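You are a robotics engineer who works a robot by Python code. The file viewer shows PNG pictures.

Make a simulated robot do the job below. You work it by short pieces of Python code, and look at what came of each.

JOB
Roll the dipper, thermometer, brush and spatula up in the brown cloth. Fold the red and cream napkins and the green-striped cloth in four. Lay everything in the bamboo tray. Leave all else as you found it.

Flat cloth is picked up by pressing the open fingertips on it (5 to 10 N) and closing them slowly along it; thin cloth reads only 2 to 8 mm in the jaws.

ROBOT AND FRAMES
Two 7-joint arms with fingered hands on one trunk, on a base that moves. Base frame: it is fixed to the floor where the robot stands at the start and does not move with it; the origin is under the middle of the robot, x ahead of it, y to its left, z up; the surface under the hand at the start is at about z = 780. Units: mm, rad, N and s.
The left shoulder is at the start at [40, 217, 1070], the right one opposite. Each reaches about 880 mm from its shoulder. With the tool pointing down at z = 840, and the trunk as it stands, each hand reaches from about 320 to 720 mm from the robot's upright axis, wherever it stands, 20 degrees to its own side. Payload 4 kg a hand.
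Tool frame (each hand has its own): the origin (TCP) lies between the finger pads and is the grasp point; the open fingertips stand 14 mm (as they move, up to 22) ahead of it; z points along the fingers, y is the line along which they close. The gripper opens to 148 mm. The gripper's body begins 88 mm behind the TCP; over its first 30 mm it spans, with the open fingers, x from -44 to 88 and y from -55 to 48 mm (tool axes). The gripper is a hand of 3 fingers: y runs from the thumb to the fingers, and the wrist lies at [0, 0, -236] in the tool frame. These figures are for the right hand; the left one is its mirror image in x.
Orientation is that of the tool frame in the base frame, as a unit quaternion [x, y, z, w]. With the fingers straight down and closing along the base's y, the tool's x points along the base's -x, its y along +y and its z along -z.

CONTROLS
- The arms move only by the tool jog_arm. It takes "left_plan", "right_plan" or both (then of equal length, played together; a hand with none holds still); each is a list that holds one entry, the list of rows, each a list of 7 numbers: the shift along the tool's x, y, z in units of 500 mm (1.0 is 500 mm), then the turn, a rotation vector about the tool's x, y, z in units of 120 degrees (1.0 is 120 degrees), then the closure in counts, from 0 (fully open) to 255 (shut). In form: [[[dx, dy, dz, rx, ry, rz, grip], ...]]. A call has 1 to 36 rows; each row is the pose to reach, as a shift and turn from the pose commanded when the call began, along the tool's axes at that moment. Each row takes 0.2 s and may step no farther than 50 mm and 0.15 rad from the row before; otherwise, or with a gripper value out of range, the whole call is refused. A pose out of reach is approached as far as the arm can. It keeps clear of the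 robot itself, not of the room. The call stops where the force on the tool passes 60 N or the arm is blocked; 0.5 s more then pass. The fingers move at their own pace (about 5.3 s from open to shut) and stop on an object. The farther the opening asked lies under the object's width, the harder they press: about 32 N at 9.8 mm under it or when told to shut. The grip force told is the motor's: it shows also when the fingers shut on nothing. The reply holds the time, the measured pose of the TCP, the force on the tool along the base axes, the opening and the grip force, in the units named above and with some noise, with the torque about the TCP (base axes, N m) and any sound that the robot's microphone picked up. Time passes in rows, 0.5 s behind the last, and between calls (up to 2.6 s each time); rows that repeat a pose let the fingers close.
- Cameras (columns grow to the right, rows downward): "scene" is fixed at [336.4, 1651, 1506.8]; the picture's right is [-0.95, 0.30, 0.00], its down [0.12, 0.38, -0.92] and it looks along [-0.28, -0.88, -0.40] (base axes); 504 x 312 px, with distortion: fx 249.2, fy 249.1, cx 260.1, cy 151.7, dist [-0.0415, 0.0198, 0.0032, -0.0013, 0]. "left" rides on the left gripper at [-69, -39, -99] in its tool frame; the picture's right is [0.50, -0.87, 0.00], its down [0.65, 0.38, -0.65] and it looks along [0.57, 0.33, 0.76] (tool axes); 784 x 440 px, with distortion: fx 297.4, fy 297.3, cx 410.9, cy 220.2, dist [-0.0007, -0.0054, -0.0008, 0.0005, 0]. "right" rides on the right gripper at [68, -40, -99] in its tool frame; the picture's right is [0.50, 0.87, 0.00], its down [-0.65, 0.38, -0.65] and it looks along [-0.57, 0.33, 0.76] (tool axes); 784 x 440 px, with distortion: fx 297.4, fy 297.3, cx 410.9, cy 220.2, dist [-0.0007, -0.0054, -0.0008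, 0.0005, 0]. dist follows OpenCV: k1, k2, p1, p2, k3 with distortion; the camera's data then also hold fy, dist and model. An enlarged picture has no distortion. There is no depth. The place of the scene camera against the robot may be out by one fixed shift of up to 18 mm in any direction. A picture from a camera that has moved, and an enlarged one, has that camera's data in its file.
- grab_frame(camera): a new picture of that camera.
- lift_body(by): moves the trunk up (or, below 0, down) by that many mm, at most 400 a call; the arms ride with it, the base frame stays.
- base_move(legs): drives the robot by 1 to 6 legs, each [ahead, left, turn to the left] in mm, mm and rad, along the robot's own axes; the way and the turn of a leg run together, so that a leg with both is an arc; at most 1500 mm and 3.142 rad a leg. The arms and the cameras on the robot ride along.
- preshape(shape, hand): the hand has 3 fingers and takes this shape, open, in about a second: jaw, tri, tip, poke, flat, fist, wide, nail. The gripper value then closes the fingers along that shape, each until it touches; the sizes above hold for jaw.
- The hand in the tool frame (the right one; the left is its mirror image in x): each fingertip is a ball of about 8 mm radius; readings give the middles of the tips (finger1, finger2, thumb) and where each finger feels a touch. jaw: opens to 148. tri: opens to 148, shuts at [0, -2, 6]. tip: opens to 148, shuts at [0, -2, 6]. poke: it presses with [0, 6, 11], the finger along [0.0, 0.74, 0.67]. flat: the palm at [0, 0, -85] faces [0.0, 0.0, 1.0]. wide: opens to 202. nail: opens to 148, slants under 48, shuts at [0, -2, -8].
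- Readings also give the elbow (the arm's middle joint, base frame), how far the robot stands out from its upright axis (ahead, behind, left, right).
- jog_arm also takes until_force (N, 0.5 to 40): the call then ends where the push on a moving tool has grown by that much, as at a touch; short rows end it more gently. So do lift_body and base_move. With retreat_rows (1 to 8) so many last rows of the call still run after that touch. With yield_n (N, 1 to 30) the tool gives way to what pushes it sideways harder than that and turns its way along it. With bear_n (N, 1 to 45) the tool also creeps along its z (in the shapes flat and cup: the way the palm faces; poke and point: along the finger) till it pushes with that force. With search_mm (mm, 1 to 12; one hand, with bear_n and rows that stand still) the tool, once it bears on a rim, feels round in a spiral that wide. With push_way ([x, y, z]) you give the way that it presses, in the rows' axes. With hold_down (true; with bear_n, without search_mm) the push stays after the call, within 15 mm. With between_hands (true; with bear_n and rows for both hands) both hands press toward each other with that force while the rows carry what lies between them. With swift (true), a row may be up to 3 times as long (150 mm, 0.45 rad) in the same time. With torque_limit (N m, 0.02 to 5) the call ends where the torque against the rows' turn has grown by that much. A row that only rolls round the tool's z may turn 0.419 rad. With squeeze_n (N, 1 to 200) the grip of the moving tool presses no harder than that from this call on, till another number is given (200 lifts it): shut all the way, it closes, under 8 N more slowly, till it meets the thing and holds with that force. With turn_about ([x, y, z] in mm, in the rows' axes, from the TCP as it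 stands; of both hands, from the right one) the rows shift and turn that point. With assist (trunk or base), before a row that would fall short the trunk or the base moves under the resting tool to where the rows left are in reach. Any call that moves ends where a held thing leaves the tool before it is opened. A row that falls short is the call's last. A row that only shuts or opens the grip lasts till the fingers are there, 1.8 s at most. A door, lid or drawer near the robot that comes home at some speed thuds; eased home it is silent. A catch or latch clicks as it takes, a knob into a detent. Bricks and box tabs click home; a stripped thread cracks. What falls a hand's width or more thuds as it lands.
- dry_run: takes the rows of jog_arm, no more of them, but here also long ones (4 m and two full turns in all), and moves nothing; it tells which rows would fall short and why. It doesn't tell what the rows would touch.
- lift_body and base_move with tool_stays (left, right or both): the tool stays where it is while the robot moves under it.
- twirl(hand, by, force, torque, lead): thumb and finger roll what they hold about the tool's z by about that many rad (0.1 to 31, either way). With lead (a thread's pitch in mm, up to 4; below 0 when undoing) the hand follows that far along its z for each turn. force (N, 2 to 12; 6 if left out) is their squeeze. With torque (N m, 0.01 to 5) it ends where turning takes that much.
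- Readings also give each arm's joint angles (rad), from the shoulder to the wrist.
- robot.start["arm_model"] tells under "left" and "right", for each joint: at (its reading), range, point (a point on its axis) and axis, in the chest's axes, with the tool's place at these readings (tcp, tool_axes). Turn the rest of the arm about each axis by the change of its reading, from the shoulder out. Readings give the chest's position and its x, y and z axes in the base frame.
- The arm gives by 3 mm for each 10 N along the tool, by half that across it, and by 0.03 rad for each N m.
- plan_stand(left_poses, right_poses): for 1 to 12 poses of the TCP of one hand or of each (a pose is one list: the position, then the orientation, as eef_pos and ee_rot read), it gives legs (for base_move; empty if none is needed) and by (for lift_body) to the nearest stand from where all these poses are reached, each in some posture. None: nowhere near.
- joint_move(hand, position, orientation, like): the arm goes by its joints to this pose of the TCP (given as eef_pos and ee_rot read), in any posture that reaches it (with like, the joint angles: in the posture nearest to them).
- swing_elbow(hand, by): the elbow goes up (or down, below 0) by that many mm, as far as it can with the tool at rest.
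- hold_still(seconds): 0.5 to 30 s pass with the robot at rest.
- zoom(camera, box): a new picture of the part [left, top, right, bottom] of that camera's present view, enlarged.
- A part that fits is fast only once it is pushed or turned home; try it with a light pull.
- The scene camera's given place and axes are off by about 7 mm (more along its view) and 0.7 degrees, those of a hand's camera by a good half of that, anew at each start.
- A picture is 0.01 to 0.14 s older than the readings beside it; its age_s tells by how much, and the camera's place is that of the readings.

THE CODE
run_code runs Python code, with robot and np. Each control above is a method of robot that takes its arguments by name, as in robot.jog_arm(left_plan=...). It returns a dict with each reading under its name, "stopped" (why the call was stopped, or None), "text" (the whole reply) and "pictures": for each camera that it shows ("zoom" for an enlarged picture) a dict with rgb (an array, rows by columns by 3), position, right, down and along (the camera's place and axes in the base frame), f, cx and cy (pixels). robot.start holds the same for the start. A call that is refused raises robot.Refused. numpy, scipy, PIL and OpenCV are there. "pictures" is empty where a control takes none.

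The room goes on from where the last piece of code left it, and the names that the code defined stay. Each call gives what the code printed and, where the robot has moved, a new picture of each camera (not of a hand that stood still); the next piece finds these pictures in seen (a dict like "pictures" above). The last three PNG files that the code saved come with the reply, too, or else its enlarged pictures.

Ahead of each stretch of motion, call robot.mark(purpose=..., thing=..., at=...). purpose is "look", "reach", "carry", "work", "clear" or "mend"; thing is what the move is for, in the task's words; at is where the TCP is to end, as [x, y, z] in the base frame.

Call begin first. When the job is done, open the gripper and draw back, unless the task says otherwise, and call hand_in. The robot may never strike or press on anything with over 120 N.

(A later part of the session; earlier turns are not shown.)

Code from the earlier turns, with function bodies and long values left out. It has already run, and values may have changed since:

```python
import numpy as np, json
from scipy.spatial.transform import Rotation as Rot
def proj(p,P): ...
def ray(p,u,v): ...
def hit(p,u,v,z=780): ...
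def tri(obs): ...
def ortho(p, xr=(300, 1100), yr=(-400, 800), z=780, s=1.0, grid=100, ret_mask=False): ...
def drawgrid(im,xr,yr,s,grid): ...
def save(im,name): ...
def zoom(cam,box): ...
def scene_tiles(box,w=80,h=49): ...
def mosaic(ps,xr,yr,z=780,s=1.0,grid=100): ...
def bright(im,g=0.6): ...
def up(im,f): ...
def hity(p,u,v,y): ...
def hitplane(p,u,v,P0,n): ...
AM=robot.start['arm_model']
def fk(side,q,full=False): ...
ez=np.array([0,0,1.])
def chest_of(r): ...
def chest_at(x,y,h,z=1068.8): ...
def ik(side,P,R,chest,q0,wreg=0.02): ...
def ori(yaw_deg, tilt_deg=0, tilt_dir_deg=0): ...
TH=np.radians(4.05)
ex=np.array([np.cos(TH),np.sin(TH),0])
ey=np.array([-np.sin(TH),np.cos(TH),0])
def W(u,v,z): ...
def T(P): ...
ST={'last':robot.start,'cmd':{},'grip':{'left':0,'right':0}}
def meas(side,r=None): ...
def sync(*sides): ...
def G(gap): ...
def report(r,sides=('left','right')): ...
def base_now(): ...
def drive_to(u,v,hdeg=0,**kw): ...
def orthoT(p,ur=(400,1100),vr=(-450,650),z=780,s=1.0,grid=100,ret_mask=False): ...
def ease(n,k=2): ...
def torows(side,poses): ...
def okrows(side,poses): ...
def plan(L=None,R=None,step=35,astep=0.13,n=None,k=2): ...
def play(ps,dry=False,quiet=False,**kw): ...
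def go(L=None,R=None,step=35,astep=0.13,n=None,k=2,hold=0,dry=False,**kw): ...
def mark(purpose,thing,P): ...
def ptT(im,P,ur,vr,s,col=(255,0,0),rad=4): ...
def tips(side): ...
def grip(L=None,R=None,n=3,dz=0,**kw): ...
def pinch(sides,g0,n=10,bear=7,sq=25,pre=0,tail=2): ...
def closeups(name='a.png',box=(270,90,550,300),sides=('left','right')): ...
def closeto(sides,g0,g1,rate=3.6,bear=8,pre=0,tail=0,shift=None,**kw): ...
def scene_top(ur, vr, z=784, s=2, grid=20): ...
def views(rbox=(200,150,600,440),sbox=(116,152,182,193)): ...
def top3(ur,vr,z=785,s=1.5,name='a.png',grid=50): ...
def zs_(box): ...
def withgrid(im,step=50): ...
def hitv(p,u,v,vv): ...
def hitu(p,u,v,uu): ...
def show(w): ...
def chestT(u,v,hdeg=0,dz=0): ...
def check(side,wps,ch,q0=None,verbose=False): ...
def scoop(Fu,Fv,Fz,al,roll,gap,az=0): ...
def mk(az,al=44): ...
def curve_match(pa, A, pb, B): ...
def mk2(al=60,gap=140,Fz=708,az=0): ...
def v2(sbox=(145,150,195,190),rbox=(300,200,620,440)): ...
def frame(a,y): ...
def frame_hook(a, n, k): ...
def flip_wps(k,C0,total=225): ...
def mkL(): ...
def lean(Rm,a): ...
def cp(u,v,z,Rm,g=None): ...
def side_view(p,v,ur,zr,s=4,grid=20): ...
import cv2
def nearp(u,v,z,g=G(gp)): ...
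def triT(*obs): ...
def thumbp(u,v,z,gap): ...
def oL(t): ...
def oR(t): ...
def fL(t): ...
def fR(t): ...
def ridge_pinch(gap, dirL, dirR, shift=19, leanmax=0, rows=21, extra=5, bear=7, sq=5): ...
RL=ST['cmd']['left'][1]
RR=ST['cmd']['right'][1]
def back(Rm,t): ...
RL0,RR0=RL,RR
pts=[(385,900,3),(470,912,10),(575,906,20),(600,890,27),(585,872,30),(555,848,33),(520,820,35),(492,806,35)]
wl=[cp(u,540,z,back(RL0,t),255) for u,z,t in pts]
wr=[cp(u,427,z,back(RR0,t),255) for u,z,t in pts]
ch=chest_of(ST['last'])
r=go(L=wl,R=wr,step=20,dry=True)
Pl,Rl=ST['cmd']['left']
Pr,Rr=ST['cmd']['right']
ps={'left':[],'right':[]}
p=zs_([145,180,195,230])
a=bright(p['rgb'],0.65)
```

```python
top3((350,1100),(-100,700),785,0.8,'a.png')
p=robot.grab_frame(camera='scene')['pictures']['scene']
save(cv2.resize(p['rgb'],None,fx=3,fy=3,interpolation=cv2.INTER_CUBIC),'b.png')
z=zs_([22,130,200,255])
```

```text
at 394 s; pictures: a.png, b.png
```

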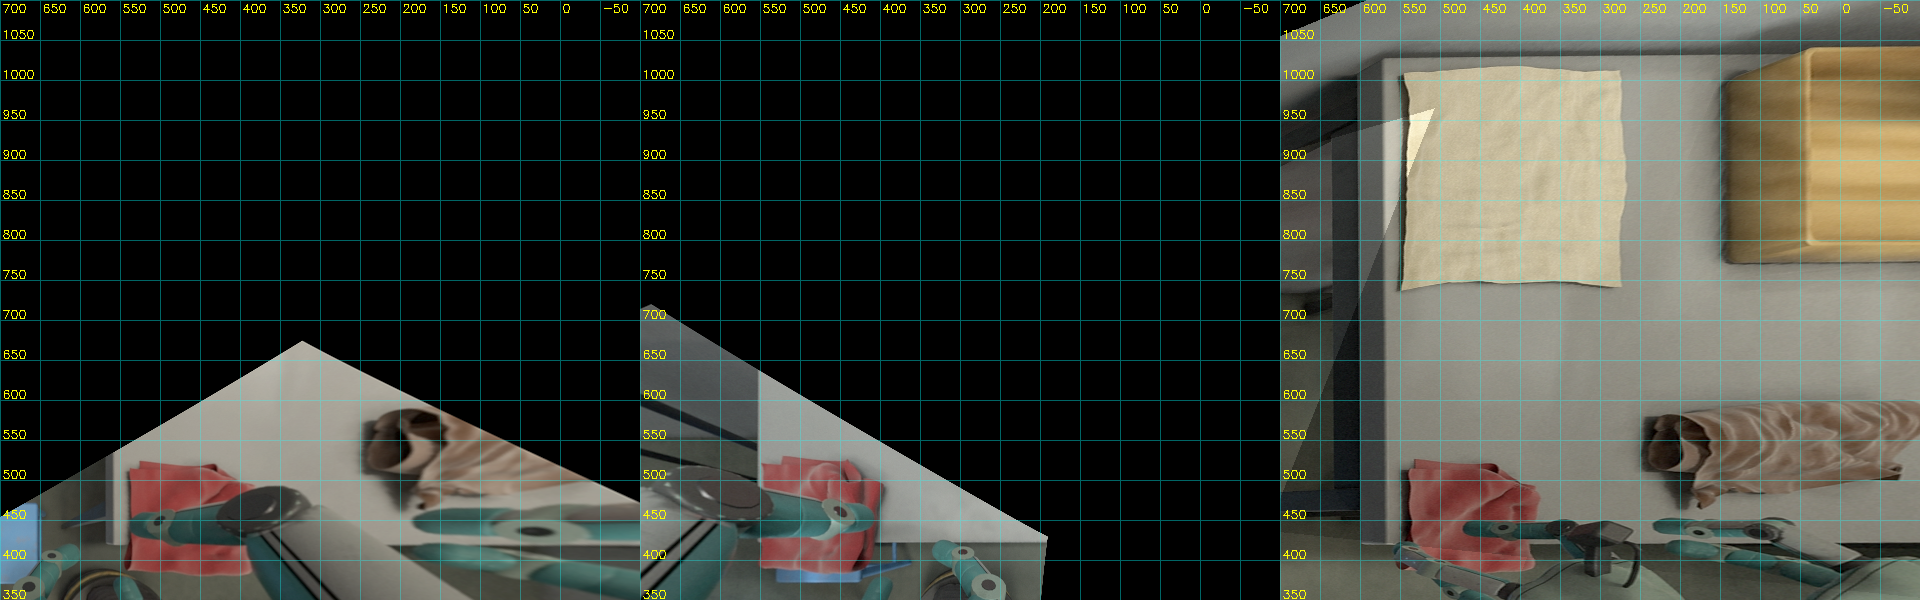

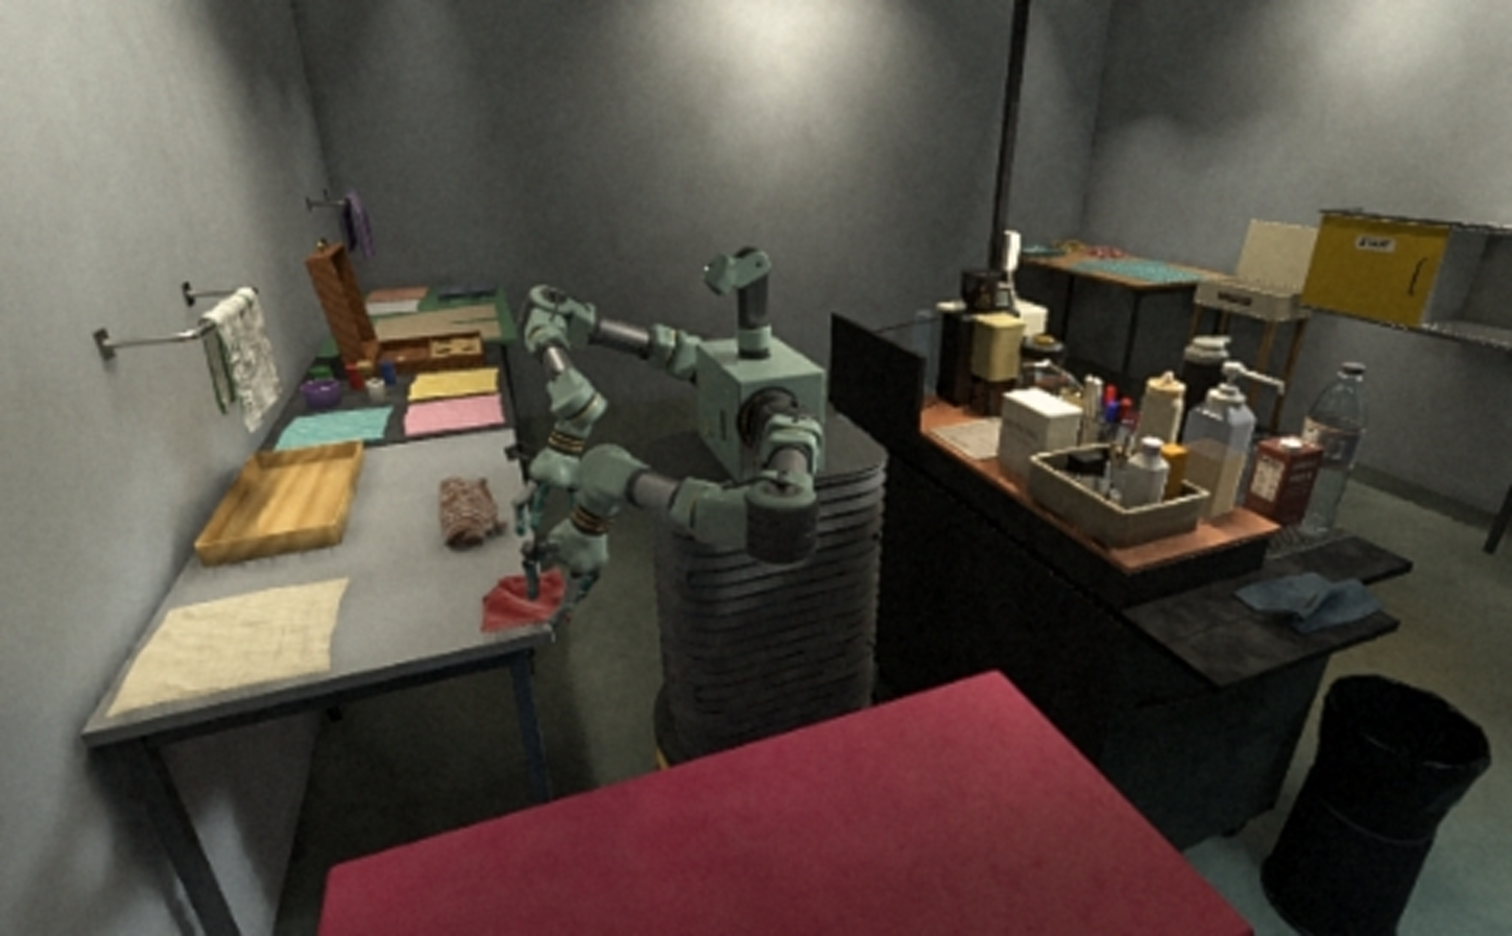

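```python
pl=robot.grab_frame(camera='left')['pictures']['left'];pr=robot.grab_frame(camera='right')['pictures']['right']
save(bright(np.vstack([pl['rgb'],pr['rgb']]),0.6),'a.png')
z=zs_([195,110,315,290]); save(bright(z['rgb'],0.55),'b.png')
print(z['rgb'].shape)
```

```text
(313, 504, 3)
at 394 s; pictures: a.png, b.png
```

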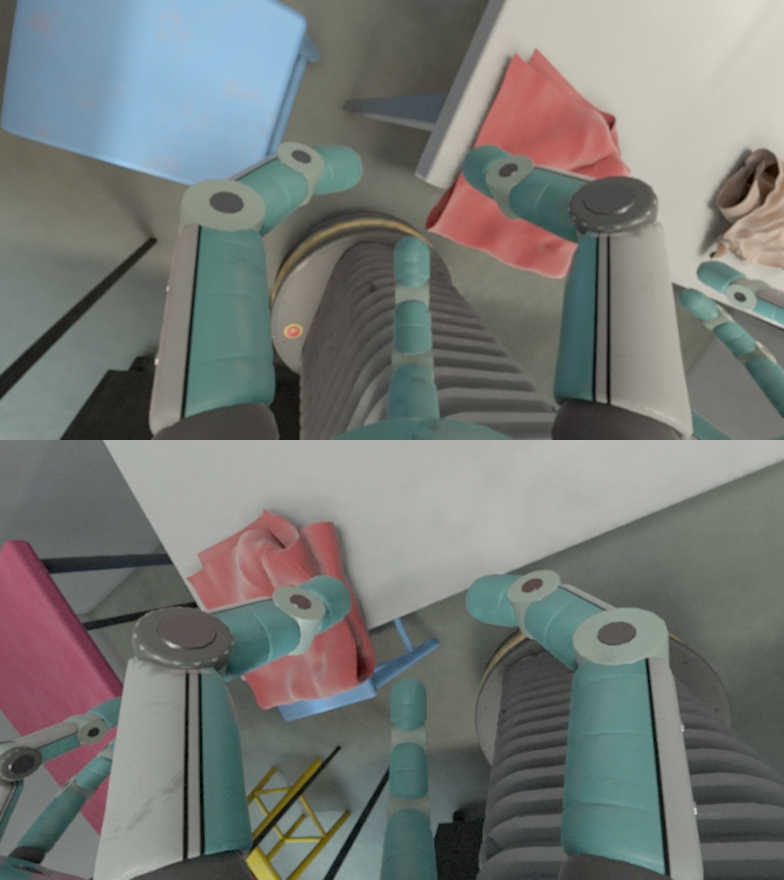

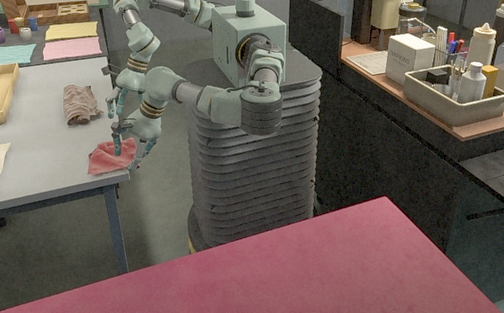

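```python
def rayT(p,x,y):
    d=np.array(p['right'])*(x-p['cx'])/p['f']+np.array(p['down'])*(y-p['cy'])/p['f']+np.array(p['along']); return T(p['position']),T(d/np.linalg.norm(d))
bx,by,bh=base_now(); B=T([bx,by,0])[:2]; print(B,np.degrees(bh-TH))
for nm,p,x,y in [('Ll',pl,301,390),('Ll',pl,303,430),('Lr',pl,500,345),('Lr',pl,550,402),('Rl',pr,485,360),('Rl',pr,481,420),('Rr',pr,765,360),('Rr',pr,730,320)]:
    o,d=rayT(p,x,y); d2=d[:2]/np.linalg.norm(d[:2]); n=np.array([-d2[1],d2[0]]); s=n@(o[:2]-B)
    if s<0: n=-n;s=-s
    print(nm,'normal az',round(np.degrees(np.arctan2(n[1],n[0]))),'support',round(s))
def leanv(Rm,t): return Rot.from_rotvec(np.cross(-ez,ey)*np.radians(t)).as_matrix()@Rm
for st in [(135,300,-20),(135,310,-18),(140,300,-15)]:
    ch=chestT(*st,-40)
    RL=back(ori(180),8); RRr=ori(120)
    wl=[(W(780,406,880),ori(180)),(W(801,406,796),ori(180)),(W(650,406,796),ori(180)),(W(869,406,800),RL),(W(850,406,905),RL),(W(802,615,850),leanv(RL,35)),(W(802,450,820),leanv(RL,35)),(W(802,315,806),leanv(RL,35)),(W(686,440,796),ori(150))]
    wr=[(W(520,250,900),RRr),(W(586,406,796),RRr),(W(605,406,905),RRr),(W(565,615,850),leanv(RRr,35)),(W(565,450,820),leanv(RRr,35)),(W(565,315,806),leanv(RRr,35)),(W(686,296,796),ori(210))]
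    print(st,check('left',wl,ch,verbose=st==(135,300,-20)),check('right',wr,ch,verbose=st==(135,300,-20)))
```

```text
[-51.05 288.53] 0.3617750225073387
Ll normal az 107 support 194
Ll normal az 108 support 190
Lr normal az -30 support 241
Lr normal az -30 support 247
Rl normal az 64 support 216
Rl normal az 65 support 210
Rr normal az -68 support 179
Rr normal az -67 support 181
   [ 1.85  0.74 -1.8   1.32 -1.99  1.93  0.28] 0.0 0.0 elbow [ 586.  606. 1105.]
   [ 1.68  0.72 -1.78  1.24 -2.    1.77  0.3 ] 0.0 0.0 elbow [ 596.  595. 1056.]
   [ 1.68  0.95 -1.72  1.97 -2.1   1.8   0.8 ] 0.0 0.0 elbow [ 564.  671. 1052.]
   [ 1.64  0.63 -1.74  0.99 -2.05  1.67  0.21] 0.0 0.0 elbow [ 605.  562. 1049.]
   [ 1.85  0.65 -1.78  1.06 -2.05  1.87  0.15] 0.0 0.0 elbow [ 594.  572. 1111.]
   [ 1.97  0.87 -2.23  1.46 -2.44  2.    0.16] 0.0 0.0 elbow [ 563.  655. 1114.]
   [ 1.81  0.51 -2.12  1.3  -2.37  2.08  0.32] 0.0 0.0 elbow [ 605.  526. 1095.]
   [ 1.7   0.15 -2.09  0.89 -2.32  2.13  0.24] 0.0 0.0 elbow [ 598.  391. 1064.]
   [ 1.72  0.99 -1.79  1.84 -2.06  1.77  0.12] 0.0 0.0 elbow [ 555.  685. 1059.]
   [ 1.97  0.01 -1.69  1.74 -1.69  1.68  1.85] 0.0 0.0 elbow [ 424.  -10. 1171.]
   [ 1.57 -0.37 -1.57  1.25 -2.15  1.82  1.75] 16.7 0.06 elbow [ 463.  121. 1031.]
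   [ 1.86 -0.37 -1.57  1.14 -1.86  1.82  1.64] 22.1 0.08 elbow [ 449.  125. 1126.]
   [ 1.53 -0.37 -1.57  1.39 -1.78  0.94  2.2 ] 62.4 0.17 elbow [ 463.  121. 1017.]
   [ 1.56 -0.19 -1.62  1.47 -1.68  1.09  1.99] 0.0 0.0 elbow [ 464.   55. 1027.]
   [ 1.54  0.15 -1.64  1.68 -1.64  1.11  1.84] 0.0 0.0 elbow [ 433.  -66. 1018.]
   [ 1.58 -0.37 -1.58  0.75 -2.16  1.89 -0.36] 2.4 0.01 elbow [ 463.  121. 1032.]
(135, 300, -20) (np.float64(0.0), np.float64(0.33)) (np.float64(79.5), np.float64(0.03))
(135, 310, -18) (np.float64(0.0), np.float64(0.36)) (np.float64(60.0), np.float64(0.03))
(140, 300, -15) (np.float64(0.0), np.float64(0.37)) (np.float64(50.8), np.float64(0.03))
at 394 s; pictures: none, as the robot has not moved
```

```python
print(np.round(AM['left']['range'],2)); print(np.round(AM['right']['range'],2))
def armpts(side,q,ch):
    P,R_,pts,_=fk(side,q,True); return np.array([T(ch[0]+ch[1]@x) for x in (pts[1],pts[3],pts[5],P)])
def segd(A,Bp):
    a=np.vstack([np.linspace(A[i],A[i+1],15) for i in range(3)]); b=np.vstack([np.linspace(Bp[i],Bp[i+1],15) for i in range(2)]+[np.linspace(Bp[2],Bp[3],15)])
    return np.linalg.norm(a[:,None]-b[None],axis=2).min()
for st in [(140,335,-8),(140,335,-12),(140,320,-6),(140,335,-4)]:
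  for tl in (10,15):
    ch=chestT(*st,-40)
    RL=back(ori(180),tl); RRr=ori(120); vm=395
    wl=[(W(801,406,796),ori(180)),(W(858,vm,803),RL),(W(838,vm,905),RL),(W(802,600,850),leanv(RL,35)),(W(802,450,820),leanv(RL,35)),(W(802,315,806),leanv(RL,35)),(W(686,440,796),ori(150))]
    wr=[(W(520,250,900),RRr),(W(576,vm,796),RRr),(W(595,vm,905),RRr),(W(565,600,850),leanv(RRr,35)),(W(565,450,820),leanv(RRr,35)),(W(565,315,806),leanv(RRr,35)),(W(686,296,796),ori(210))]
    ql=np.array(ST['last']['left_joint angles']);qr=np.array(ST['last']['right_joint angles']); o=[]
    for a,b in zip(wl,wr):
        ql,e1,_=ik('left',a[0],a[1],ch,ql); qr,e2,_=ik('right',b[0],b[1],ch,qr)
        A=armpts('left',ql,ch);Bp=armpts('right',qr,ch)
        o.append((int(e1),int(e2),round(ql[3],2),round(qr[1],2),int(segd(A,Bp))))
    print(st,tl,[tuple(float(x) for x in k) for k in o])
```

```text
[[-1.15  2.97]
 [-0.4   2.57]
 [-2.57  2.57]
 [ 0.03  2.51]
 [-2.86  2.86]
 [-2.86  2.86]
 [-3.    3.  ]]
[[-1.15  2.97]
 [-0.4   2.57]
 [-2.57  2.57]
 [ 0.03  2.51]
 [-2.86  2.86]
 [-2.86  2.86]
 [-3.    3.  ]]
(140, 335, -8) 10 [(0.0, 0.0, 0.89, 0.33, 290.0), (0.0, 0.0, 0.7, -0.11, 121.0), (0.0, 0.0, 0.81, -0.11, 114.0), (0.0, 0.0, 1.26, -0.27, 129.0), (0.0, 0.0, 0.98, 0.14, 141.0), (7.0, 0.0, 0.19, 0.5, 97.0), (0.0, 0.0, 1.64, 0.01, 143.0)]
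(140, 335, -8) 15 [(0.0, 0.0, 0.89, 0.33, 290.0), (0.0, 0.0, 0.9, -0.11, 134.0), (0.0, 0.0, 0.99, -0.11, 118.0), (0.0, 0.0, 1.38, -0.27, 126.0), (0.0, 0.0, 1.13, 0.14, 138.0), (0.0, 0.0, 0.4, 0.5, 108.0), (0.0, 0.0, 1.64, 0.01, 143.0)]
(140, 335, -12) 10 [(0.0, 0.0, 1.02, 0.25, 299.0), (0.0, 0.0, 0.87, -0.19, 140.0), (0.0, 0.0, 0.95, -0.19, 126.0), (0.0, 0.0, 1.35, -0.35, 136.0), (0.0, 0.0, 1.1, 0.06, 150.0), (0.0, 0.0, 0.28, 0.41, 107.0), (0.0, 0.0, 1.71, -0.09, 143.0)]
(140, 335, -12) 15 [(0.0, 0.0, 1.02, 0.25, 299.0), (0.0, 0.0, 1.03, -0.19, 146.0), (0.0, 0.0, 1.11, -0.19, 127.0), (0.0, 0.0, 1.47, -0.35, 131.0), (0.0, 0.0, 1.23, 0.06, 144.0), (0.0, 0.0, 0.67, 0.41, 129.0), (0.0, 0.0, 1.71, -0.09, 143.0)]
(140, 320, -6) 10 [(0.0, 0.0, 0.85, 0.32, 284.0), (0.0, 0.0, 0.64, -0.11, 110.0), (0.0, 0.0, 0.77, -0.11, 105.0), (0.0, 0.0, 1.23, -0.27, 123.0), (0.0, 0.0, 0.97, 0.14, 137.0), (7.0, 0.0, 0.2, 0.5, 94.0), (0.0, 0.0, 1.61, 0.03, 143.0)]
(140, 320, -6) 15 [(0.0, 0.0, 0.85, 0.32, 284.0), (0.0, 0.0, 0.87, -0.11, 126.0), (0.0, 0.0, 0.96, -0.11, 112.0), (0.0, 0.0, 1.35, -0.27, 121.0), (0.0, 0.0, 1.12, 0.14, 134.0), (0.0, 0.0, 0.43, 0.5, 107.0), (0.0, 0.0, 1.61, 0.03, 143.0)]
(140, 335, -4) 10 [(0.0, 0.0, 0.74, 0.4, 277.0), (0.0, 0.0, 0.45, -0.03, 90.0), (0.0, 0.0, 0.63, -0.03, 96.0), (0.0, 0.0, 1.17, -0.19, 121.0), (0.0, 0.0, 0.85, 0.22, 130.0), (16.0, 0.0, 0.3, 0.59, 105.0), (0.0, 0.0, 1.56, 0.11, 143.0)]
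(140, 335, -4) 15 [(0.0, 0.0, 0.74, 0.4, 277.0), (0.0, 0.0, 0.75, -0.03, 118.0), (0.0, 0.0, 0.86, -0.03, 108.0), (0.0, 0.0, 1.29, -0.19, 120.0), (0.0, 0.0, 1.02, 0.22, 130.0), (6.0, 0.0, 0.33, 0.59, 100.0), (0.0, 0.0, 1.56, 0.11, 143.0)]
at 394 s; pictures: none, as the robot has not moved
```

```python
def viaStand(P,Rm,st):
    # pose that, riding with the base from its present stand to st=(u,v,hdeg), arrives at P,Rm
    x,y,h=base_now(); B1=W(st[0],st[1],0); Rz=Rot.from_euler('z',h-(TH+np.radians(st[2]))).as_matrix()
    return np.array([x,y,0])+Rz@(np.asarray(P,float)-B1), Rz@Rm
stC=(134,330,-12)
PL,RL_=viaStand(W(790,408,885),ori(180),stC); PR,RR_=viaStand(W(540,300,905),ori(120),stC)
print(T(PL),T(PR))
mark('reach','cream napkin',W(801,406,797))
PL0,RL0=ST['cmd']['left']; PR0,RR0=ST['cmd']['right']
r=go(L=[(PL0+W(15,-3,32),None,None),(PL,RL_,G(120))],R=[(PR0+W(-10,0,25),None,None),(PR,RR_,G(80))],squeeze_n=9)
r=drive_to(*stC)
top3((450,1100),(150,650),783,1.2,'a.png')
```

```text
[573.04 505.16 885.  ] [351.96 346.14 905.  ]
t 397.4 stopped: None
  left uvz [572.7 504.9 885.8] zdir [ 0. -0. -1.] yaw 192.2 F [-0.2, 0.1, 0.3] gap 119.0 gf 0.1 q [ 1.84  0.44 -1.82  1.08 -1.92  1.9   0.2 ]
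  right uvz [351.3 345.6 905.6] zdir [-0. -0. -1.] yaw 132.3 F [-0.2, -0.9, -0.1] gap 79.0 gf 0.0 q [ 1.96  0.1  -1.68  1.76 -1.73  1.73  1.92]
   left joints allow a turn about the tool's z of: [3.142, -3.142] | right joints allow a turn about the tool's z of: [1.047, -4.887]
base uv [135.  328.8] head -12.07
t 399.6 stopped: None
  left uvz [790.6 412.8 884.5] zdir [ 0. -0. -1.] yaw 180.2 F [0.0, 0.0, 0.6] gap 119.0 gf 0.1 q [ 1.83  0.44 -1.82  1.08 -1.92  1.9   0.2 ]
  right uvz [541.4 303.7 904.8] zdir [ 0.  0. -1.] yaw 120.1 F [-0.3, -0.5, -0.5] gap 79.0 gf 0.1 q [ 1.96  0.1  -1.68  1.76 -1.74  1.72  1.92]
at 400 s; pictures: scene, right, left, a.png
```

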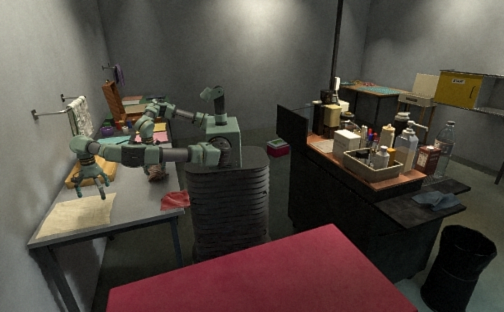

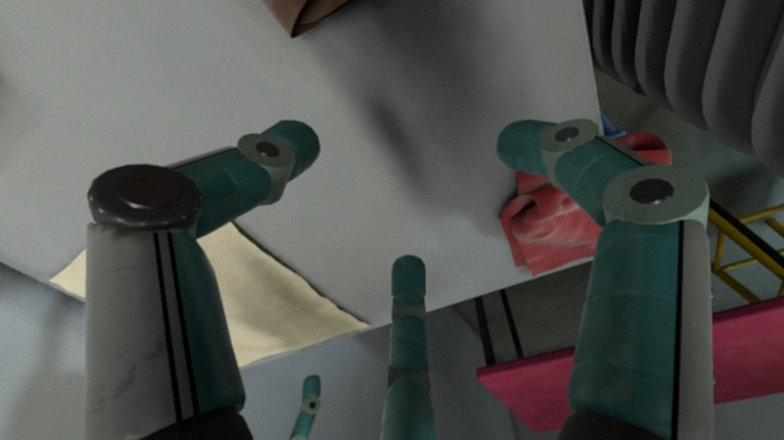

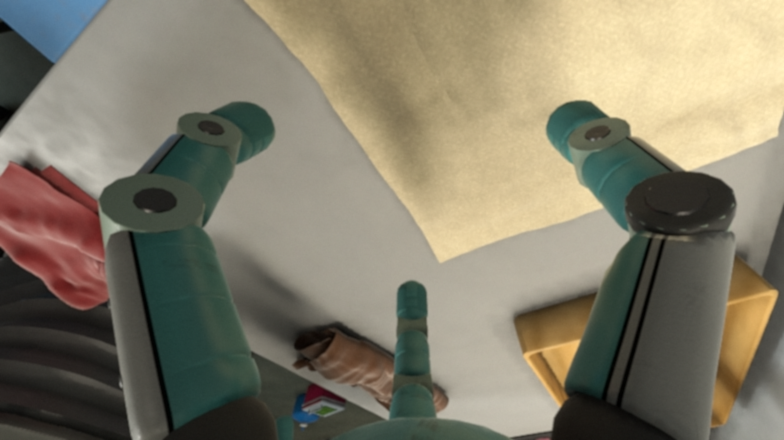

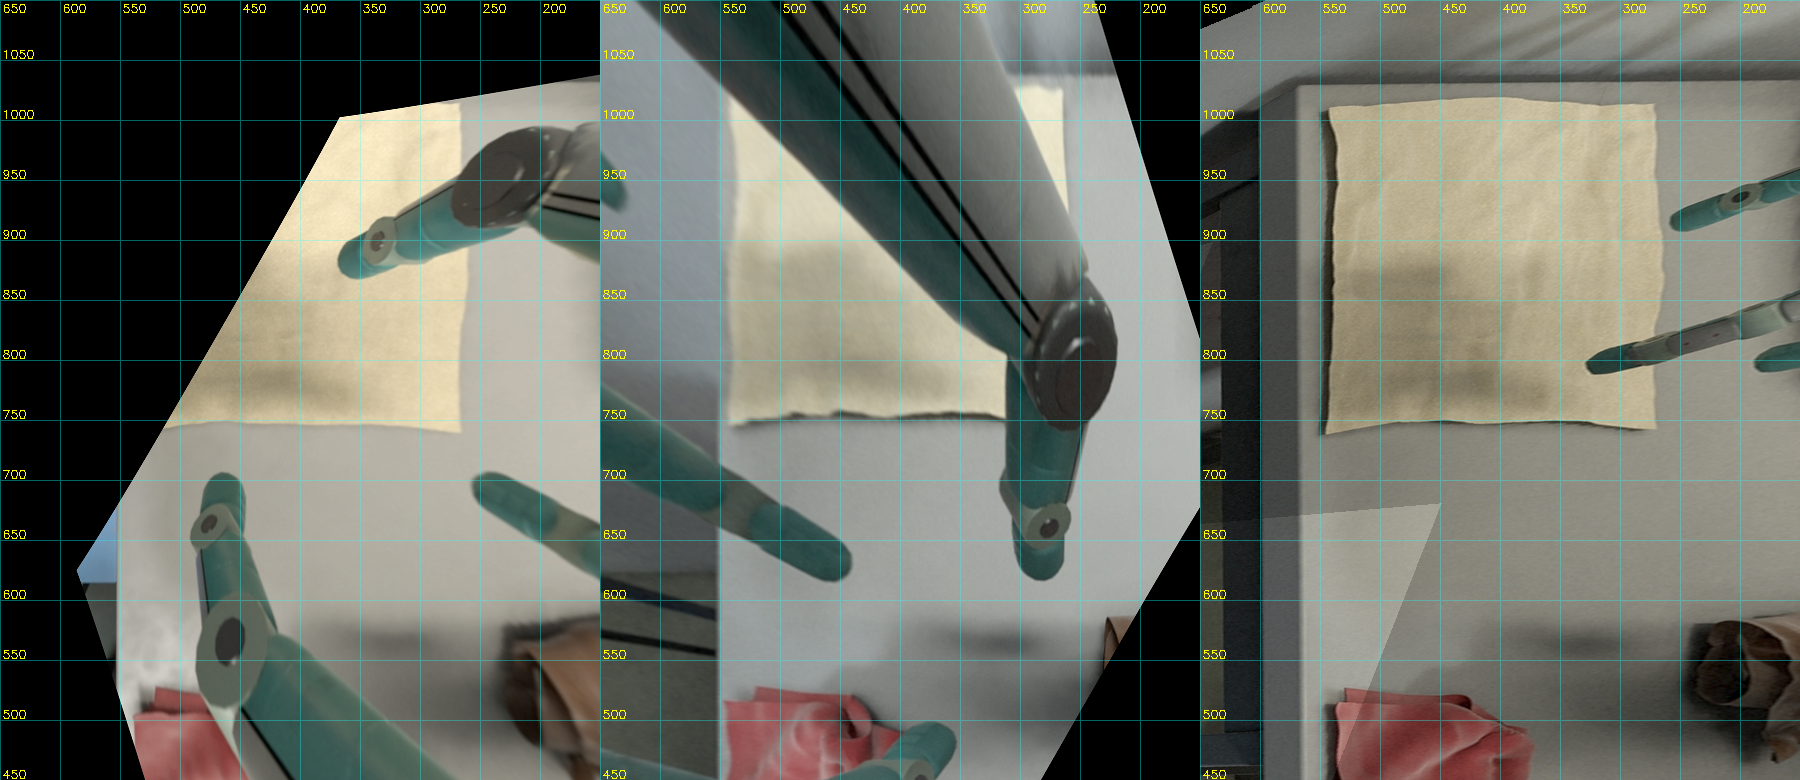

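```python
mark('work','cream napkin',W(637,395,796))
r=go(L=[(W(802,405,830),ori(180),G(120)),(W(802,405,800),ori(180),G(120))],quiet=True)
r=grip(L=G(120),n=4,bear_n=7)
P0=ST['cmd']['left'][0]
r=go(L=[(P0+W(-166,-10,0),ori(180),G(120))],step=18,bear_n=7)
top3((450,1100),(150,650),783,1.2,'a.png')
```

```text
off left [-0.3 -0.  -5.1]
t 402.2 stopped: None
  left uvz [801.7 405.  794.9] zdir [ 0. -0. -1.] yaw 180.1 F [-0.1, 0.2, 2.8] gap 119.0 gf 0.0 q [ 1.67  0.42 -1.8   1.03 -1.94  1.74  0.26]
   left_mean force: [-0.15, 0.07, 1.08] | right_mean force: [-0.57, -0.32, -0.34] | left joints allow a turn about the tool's z of: [3.142, -3.142]
t 405.2 stopped: None
  left uvz [635.6 394.8 794.6] zdir [-0.  0. -1.] yaw 179.9 F [1.1, 0.1, 7.7] gap 119.8 gf 0.0 q [ 1.68  0.65 -1.74  1.87 -2.05  1.74  0.88]
   left joints allow a turn about the tool's z of: [4.014, -2.618]
at 405 s; pictures: scene, left, a.png
```

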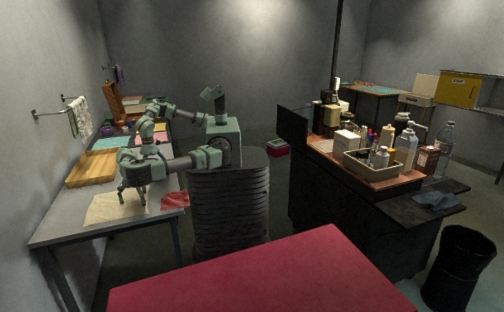

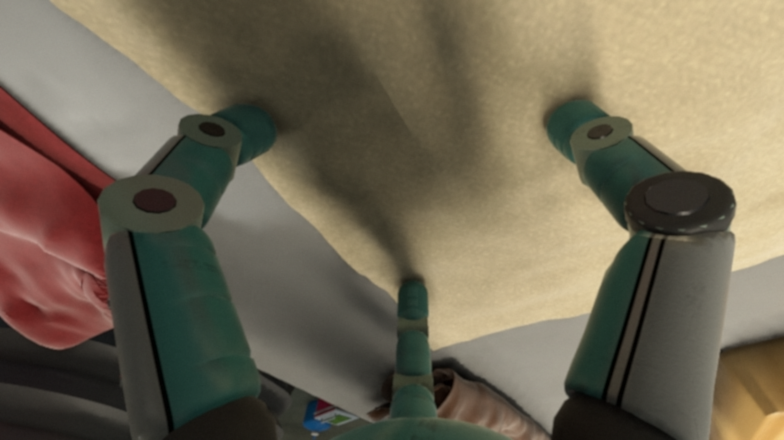

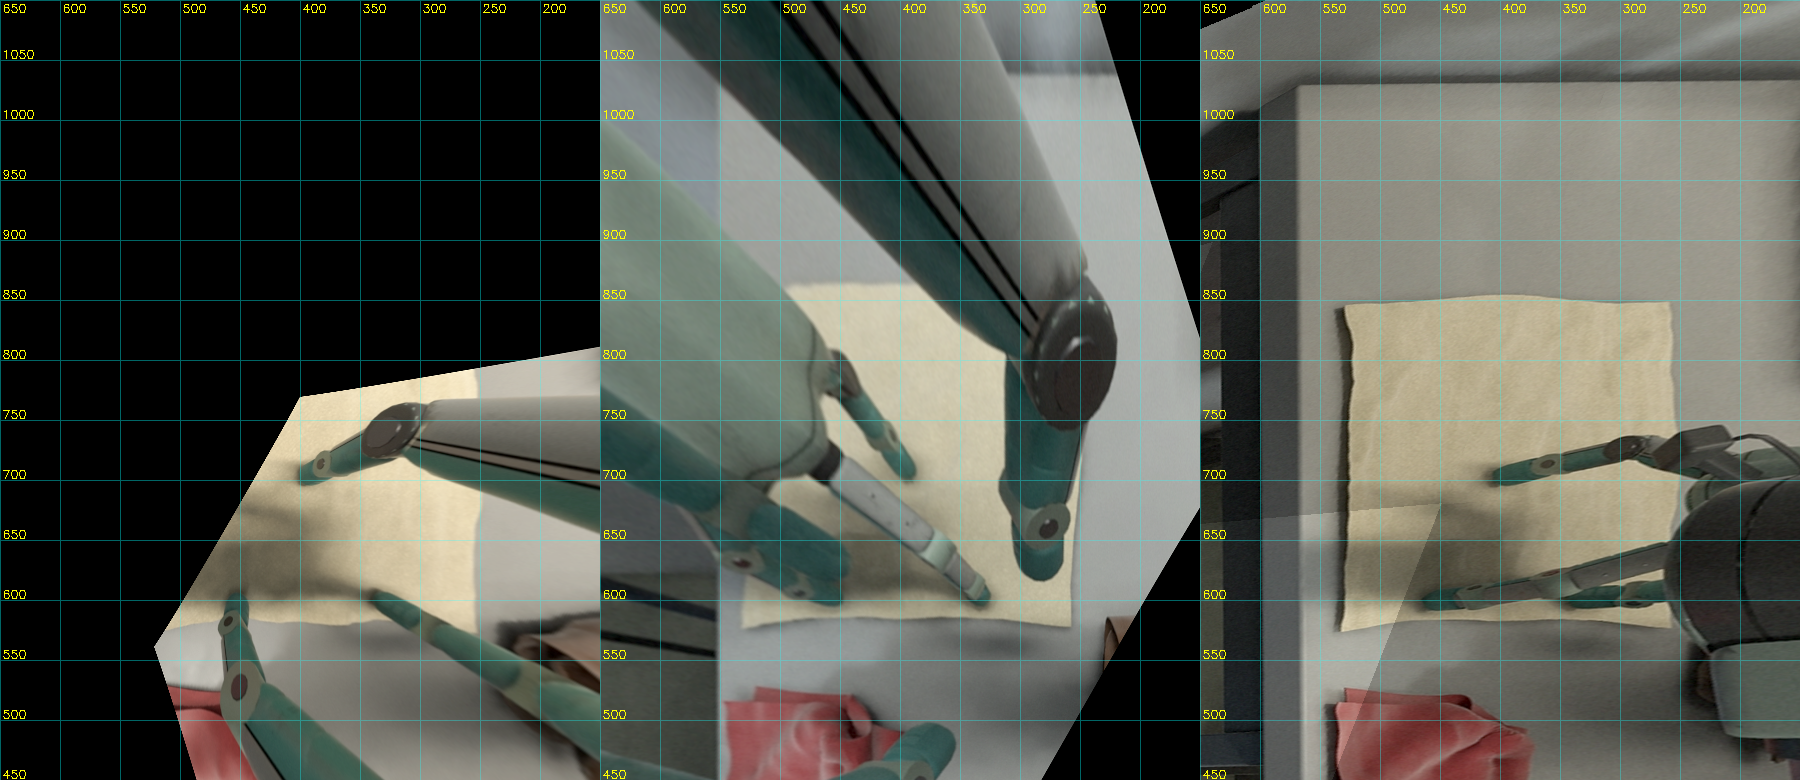

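```python
RLf=back(ori(180),12); RRn=ori(120); vm=394
Lw=[(W(650,395,825),ori(180),G(112)),(W(760,395,845),back(ori(180),6),G(95)),cp(858,vm,825,RLf,G(80)),cp(861.5,vm,798.5,RLf,G(80))]
Rw=[(W(543,308,900),RRn,G(80)),(W(560,350,870),RRn,G(80)),(W(576,390,835),RRn,G(80)),(W(576,vm,799),RRn,G(80))]
r=go(L=Lw,R=Rw,dry=True)
```

```text
DRY 11 every row is in reach
left fingertips at the last pose, as now bent (base frame): [[794.0, 510.0, 789.0], [802.0, 393.0, 789.0], [897.0, 459.0, 811.0]]
right fingertips at the last pose, as now bent (base frame): [[499.0, 431.0, 793.0], [567.0, 476.0, 794.0], [573.0, 394.0, 794.0]]
at 405 s; pictures: scene
```

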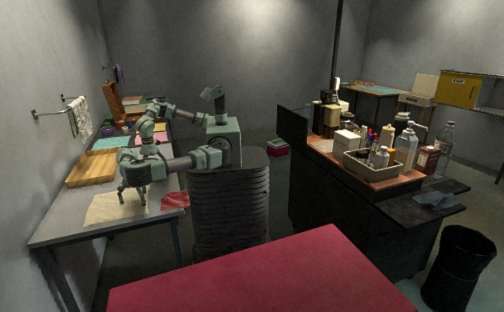

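```python
mark('reach','cream napkin',W(860,vm,803))
r=go(L=Lw,R=Rw,step=28)
print([T(t).round(0) for t in tips('left')],[T(t).round(0) for t in tips('right')]); print(r['left_elbow'],r['right_elbow'])
top3((480,960),(200,600),783,1.5,'a.png')
```

```text
t 408.1 stopped: None
  left uvz [859.8 394.3 802.5] zdir [ 0.21 -0.   -0.98] yaw 179.9 F [-0.1, 0.1, 0.4] gap 79.2 gf 0.1 q [ 1.65  0.36 -1.77  0.93 -2.03  1.58  0.32]
  right uvz [574.9 394.2 799.3] zdir [ 0.  0. -1.] yaw 120.2 F [-0.7, -0.3, 0.1] gap 79.0 gf 0.1 q [ 1.76 -0.18 -1.79  1.46 -1.84  1.6   1.96]
   left joints allow a turn about the tool's z of: [3.316, -2.793] | right joints allow a turn about the tool's z of: [1.047, -4.887]
[array([839., 435., 792.]), array([837., 352., 792.]), array([908., 394., 806.])] [array([527., 395., 793.]), array([599., 435., 793.]), array([599., 352., 793.])]
[542.0, 603.0, 1058.0] [480.0, 166.0, 1095.0]
at 408 s; pictures: scene, right, left, a.png
```

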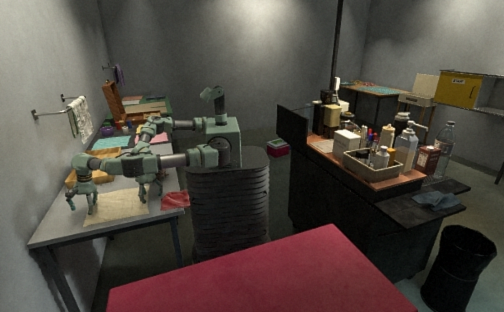

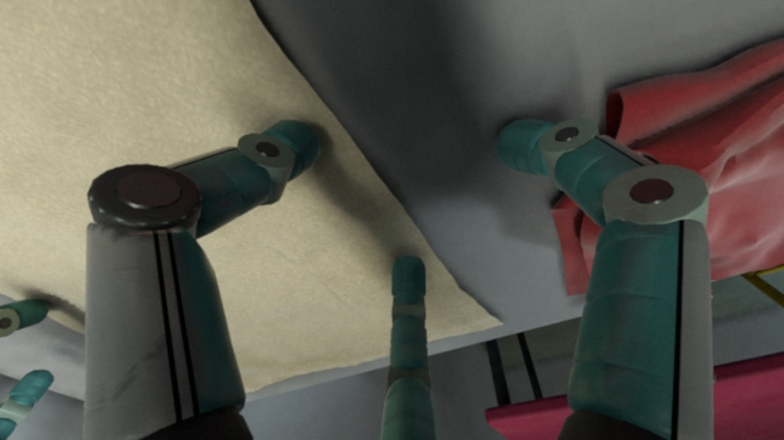

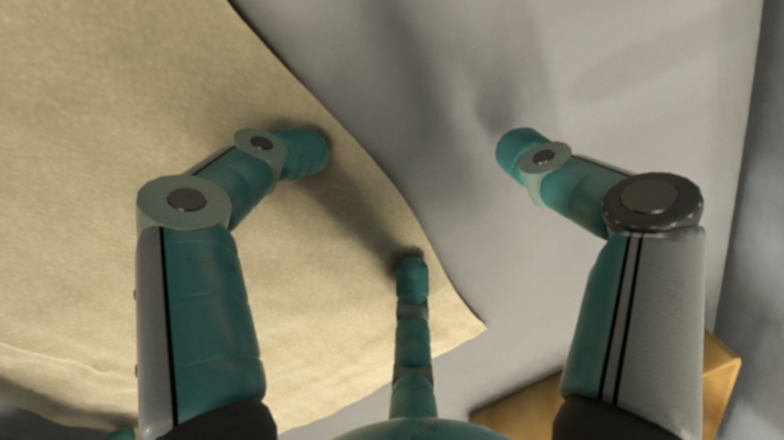

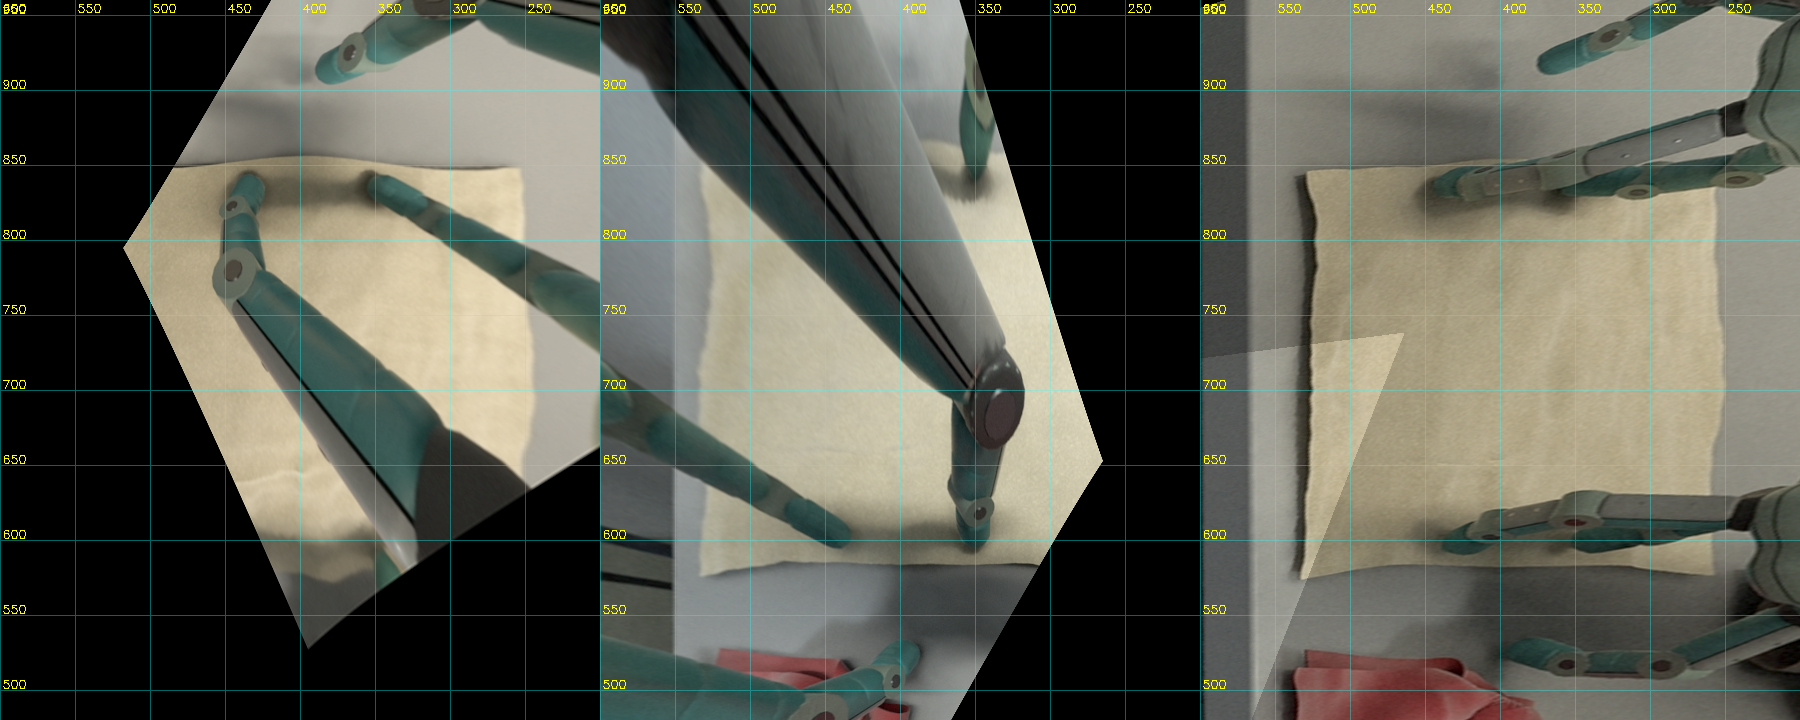

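```python
mark('work','cream napkin',W(841,vm,796))
def ridge2(gap,dirL,dirR,shift=19,rows=21,extra=5,bear=7,sq=5,npress=6):
    r=grip(L=G(gap),R=G(gap),n=npress,bear_n=bear,squeeze_n=sq,quiet=True)
    print('pressed',T(meas('left')[0]).round(1),T(meas('right')[0]).round(1),r['left_contact_force'],r['right_contact_force'])
    if min(r['left_contact_force'][2],r['right_contact_force'][2])<3.5:
        r=grip(L=G(gap),R=G(gap),n=3,bear_n=bear,quiet=True); print('pressed',r['left_contact_force'],r['right_contact_force'])
    ps={}
    for s,d in (('left',dirL),('right',dirR)):
        P0,R0=ST['cmd'][s]; ps[s]=[(P0+min(1,max(0,(i-1)/(rows-1)))*shift*d,R0,255) for i in range(1,rows+extra+1)]
    r=play(ps,bear_n=bear,squeeze_n=sq)
    print([T(t).round(0) for t in tips('left')],[T(t).round(0) for t in tips('right')])
    return r
r=ridge2(80,RLf[:,1],ex,shift=19,bear=7,sq=5)
z=zs_([60,160,185,250])
```

```text
pressed [860.3 393.9 800.3] [575.1 394.4 795.1] [-0.9, 0.3, 7.6] [-1.2, -1.1, 8.3]
t 419.8 stopped: None
  left uvz [844.9 394.2 796.4] zdir [ 0.22 -0.   -0.98] yaw 179.9 F [3.4, 0.4, 9.6] gap 0.0 gf 5.3 q [ 1.65  0.41 -1.77  1.05 -2.06  1.56  0.41]
  right uvz [593.3 394.4 796.1] zdir [ 0. -0. -1.] yaw 120.2 F [-3.5, -0.8, 5.9] gap 4.8 gf 4.8 q [ 1.75 -0.2  -1.81  1.36 -1.82  1.6   1.88]
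   left_mean force: [3.71, 0.58, 10.36] | right_mean force: [-3.49, -1.03, 7.12] | left joints allow a turn about the tool's z of: [3.316, -2.967] | right joints allow a turn about the tool's z of: [1.222, -4.887]
[array([844., 400., 789.]), array([843., 387., 790.]), array([854., 394., 790.])] [array([591., 390., 789.]), array([599., 397., 790.]), array([600., 382., 792.])]
at 420 s; pictures: scene, right, left, 690_zoom.png
```

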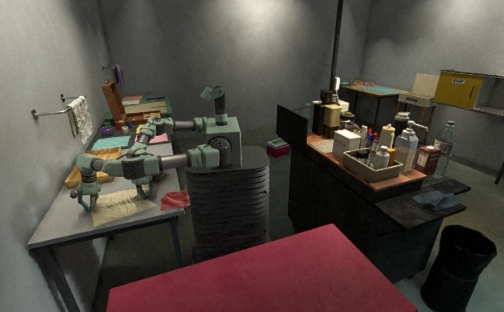

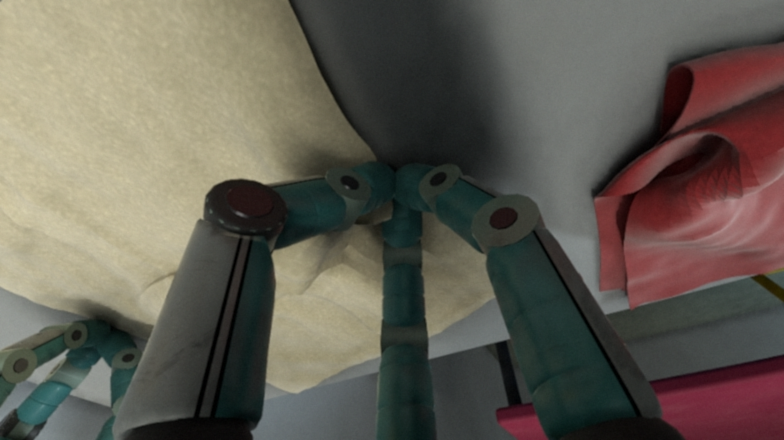

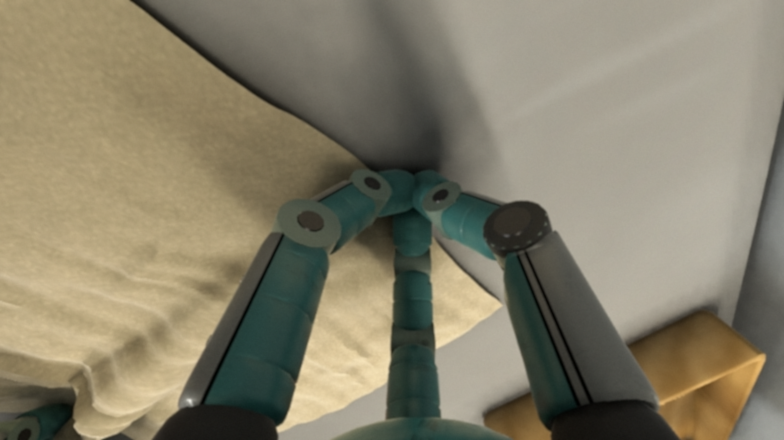

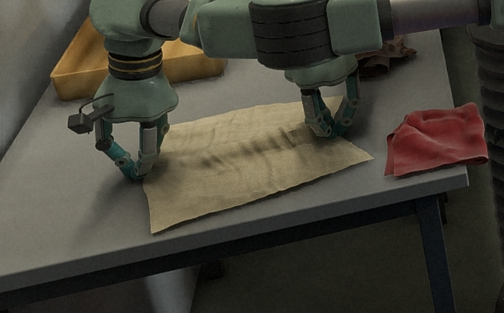

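```python
top3((480,960),(200,600),783,1.5,'a.png')
a=zoom('left',[280,110,560,330]); b=zoom('right',[260,100,540,320])
save(bright(np.hstack([a['rgb'],b['rgb']]),0.65),'b.png')
c=zs_([80,180,170,236]); save(bright(cv2.resize(c['rgb'],None,fx=2.5,fy=2.5,interpolation=cv2.INTER_CUBIC),0.7),'c.png')
print(ST['last']['text'])
```

```text
time_s: 419.8
left_eef_pos: [814.9, 452.9, 796.4]
left_ee_rot: [0.727, -0.678, 0.075, -0.08]
left_contact_force: [3.4, 0.4, 9.6]
left_mean force: [3.71, 0.58, 10.36]
left_ft_torque: [0.07, -0.01, -0.03]
left_finger_gap: 0.0
left_grasp_force: 5.3
left_shape: jaw
left_fingertips: [[-5.5, 2.5, 7.0], [7.2, 3.2, 6.1], [0.0, -7.6, 8.1]]
left_joint angles: [1.648, 0.408, -1.77, 1.052, -2.056, 1.562, 0.407]
left_elbow: [539.0, 619.0, 1056.0]
right_eef_pos: [564.0, 435.3, 796.1]
right_ee_rot: [-0.295, 0.956, -0.001, 0.001]
right_contact_force: [-3.5, -0.8, 5.9]
right_mean force: [-3.49, -1.03, 7.12]
right_ft_torque: [0.12, -0.3, 0.02]
right_finger_gap: 4.8
right_grasp_force: 4.8
right_shape: jaw
right_fingertips: [[4.1, -2.8, 7.0], [-6.0, -0.4, 5.7], [0.3, -14.4, 3.9]]
right_joint angles: [1.747, -0.199, -1.806, 1.365, -1.824, 1.604, 1.876]
right_elbow: [479.0, 173.0, 1090.0]
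left joints allow a turn about the tool's z of: [3.316, -2.967]
right joints allow a turn about the tool's z of: [1.222, -4.887]
trunk travel left (down, up): [-204.0, 301.0]
robot x, y, heading: [111.4, 337.5, -0.14]
stands out: [720.0, 280.0, 410.0, 280.0]
chest position: [114.9, 341.0, 1034.2]
chest axes: [[0.9906, -0.137, -0.0037], [0.137, 0.9906, -0.001], [0.0038, 0.0005, 1.0]]
at 423 s; pictures: a.png, b.png, c.png
```

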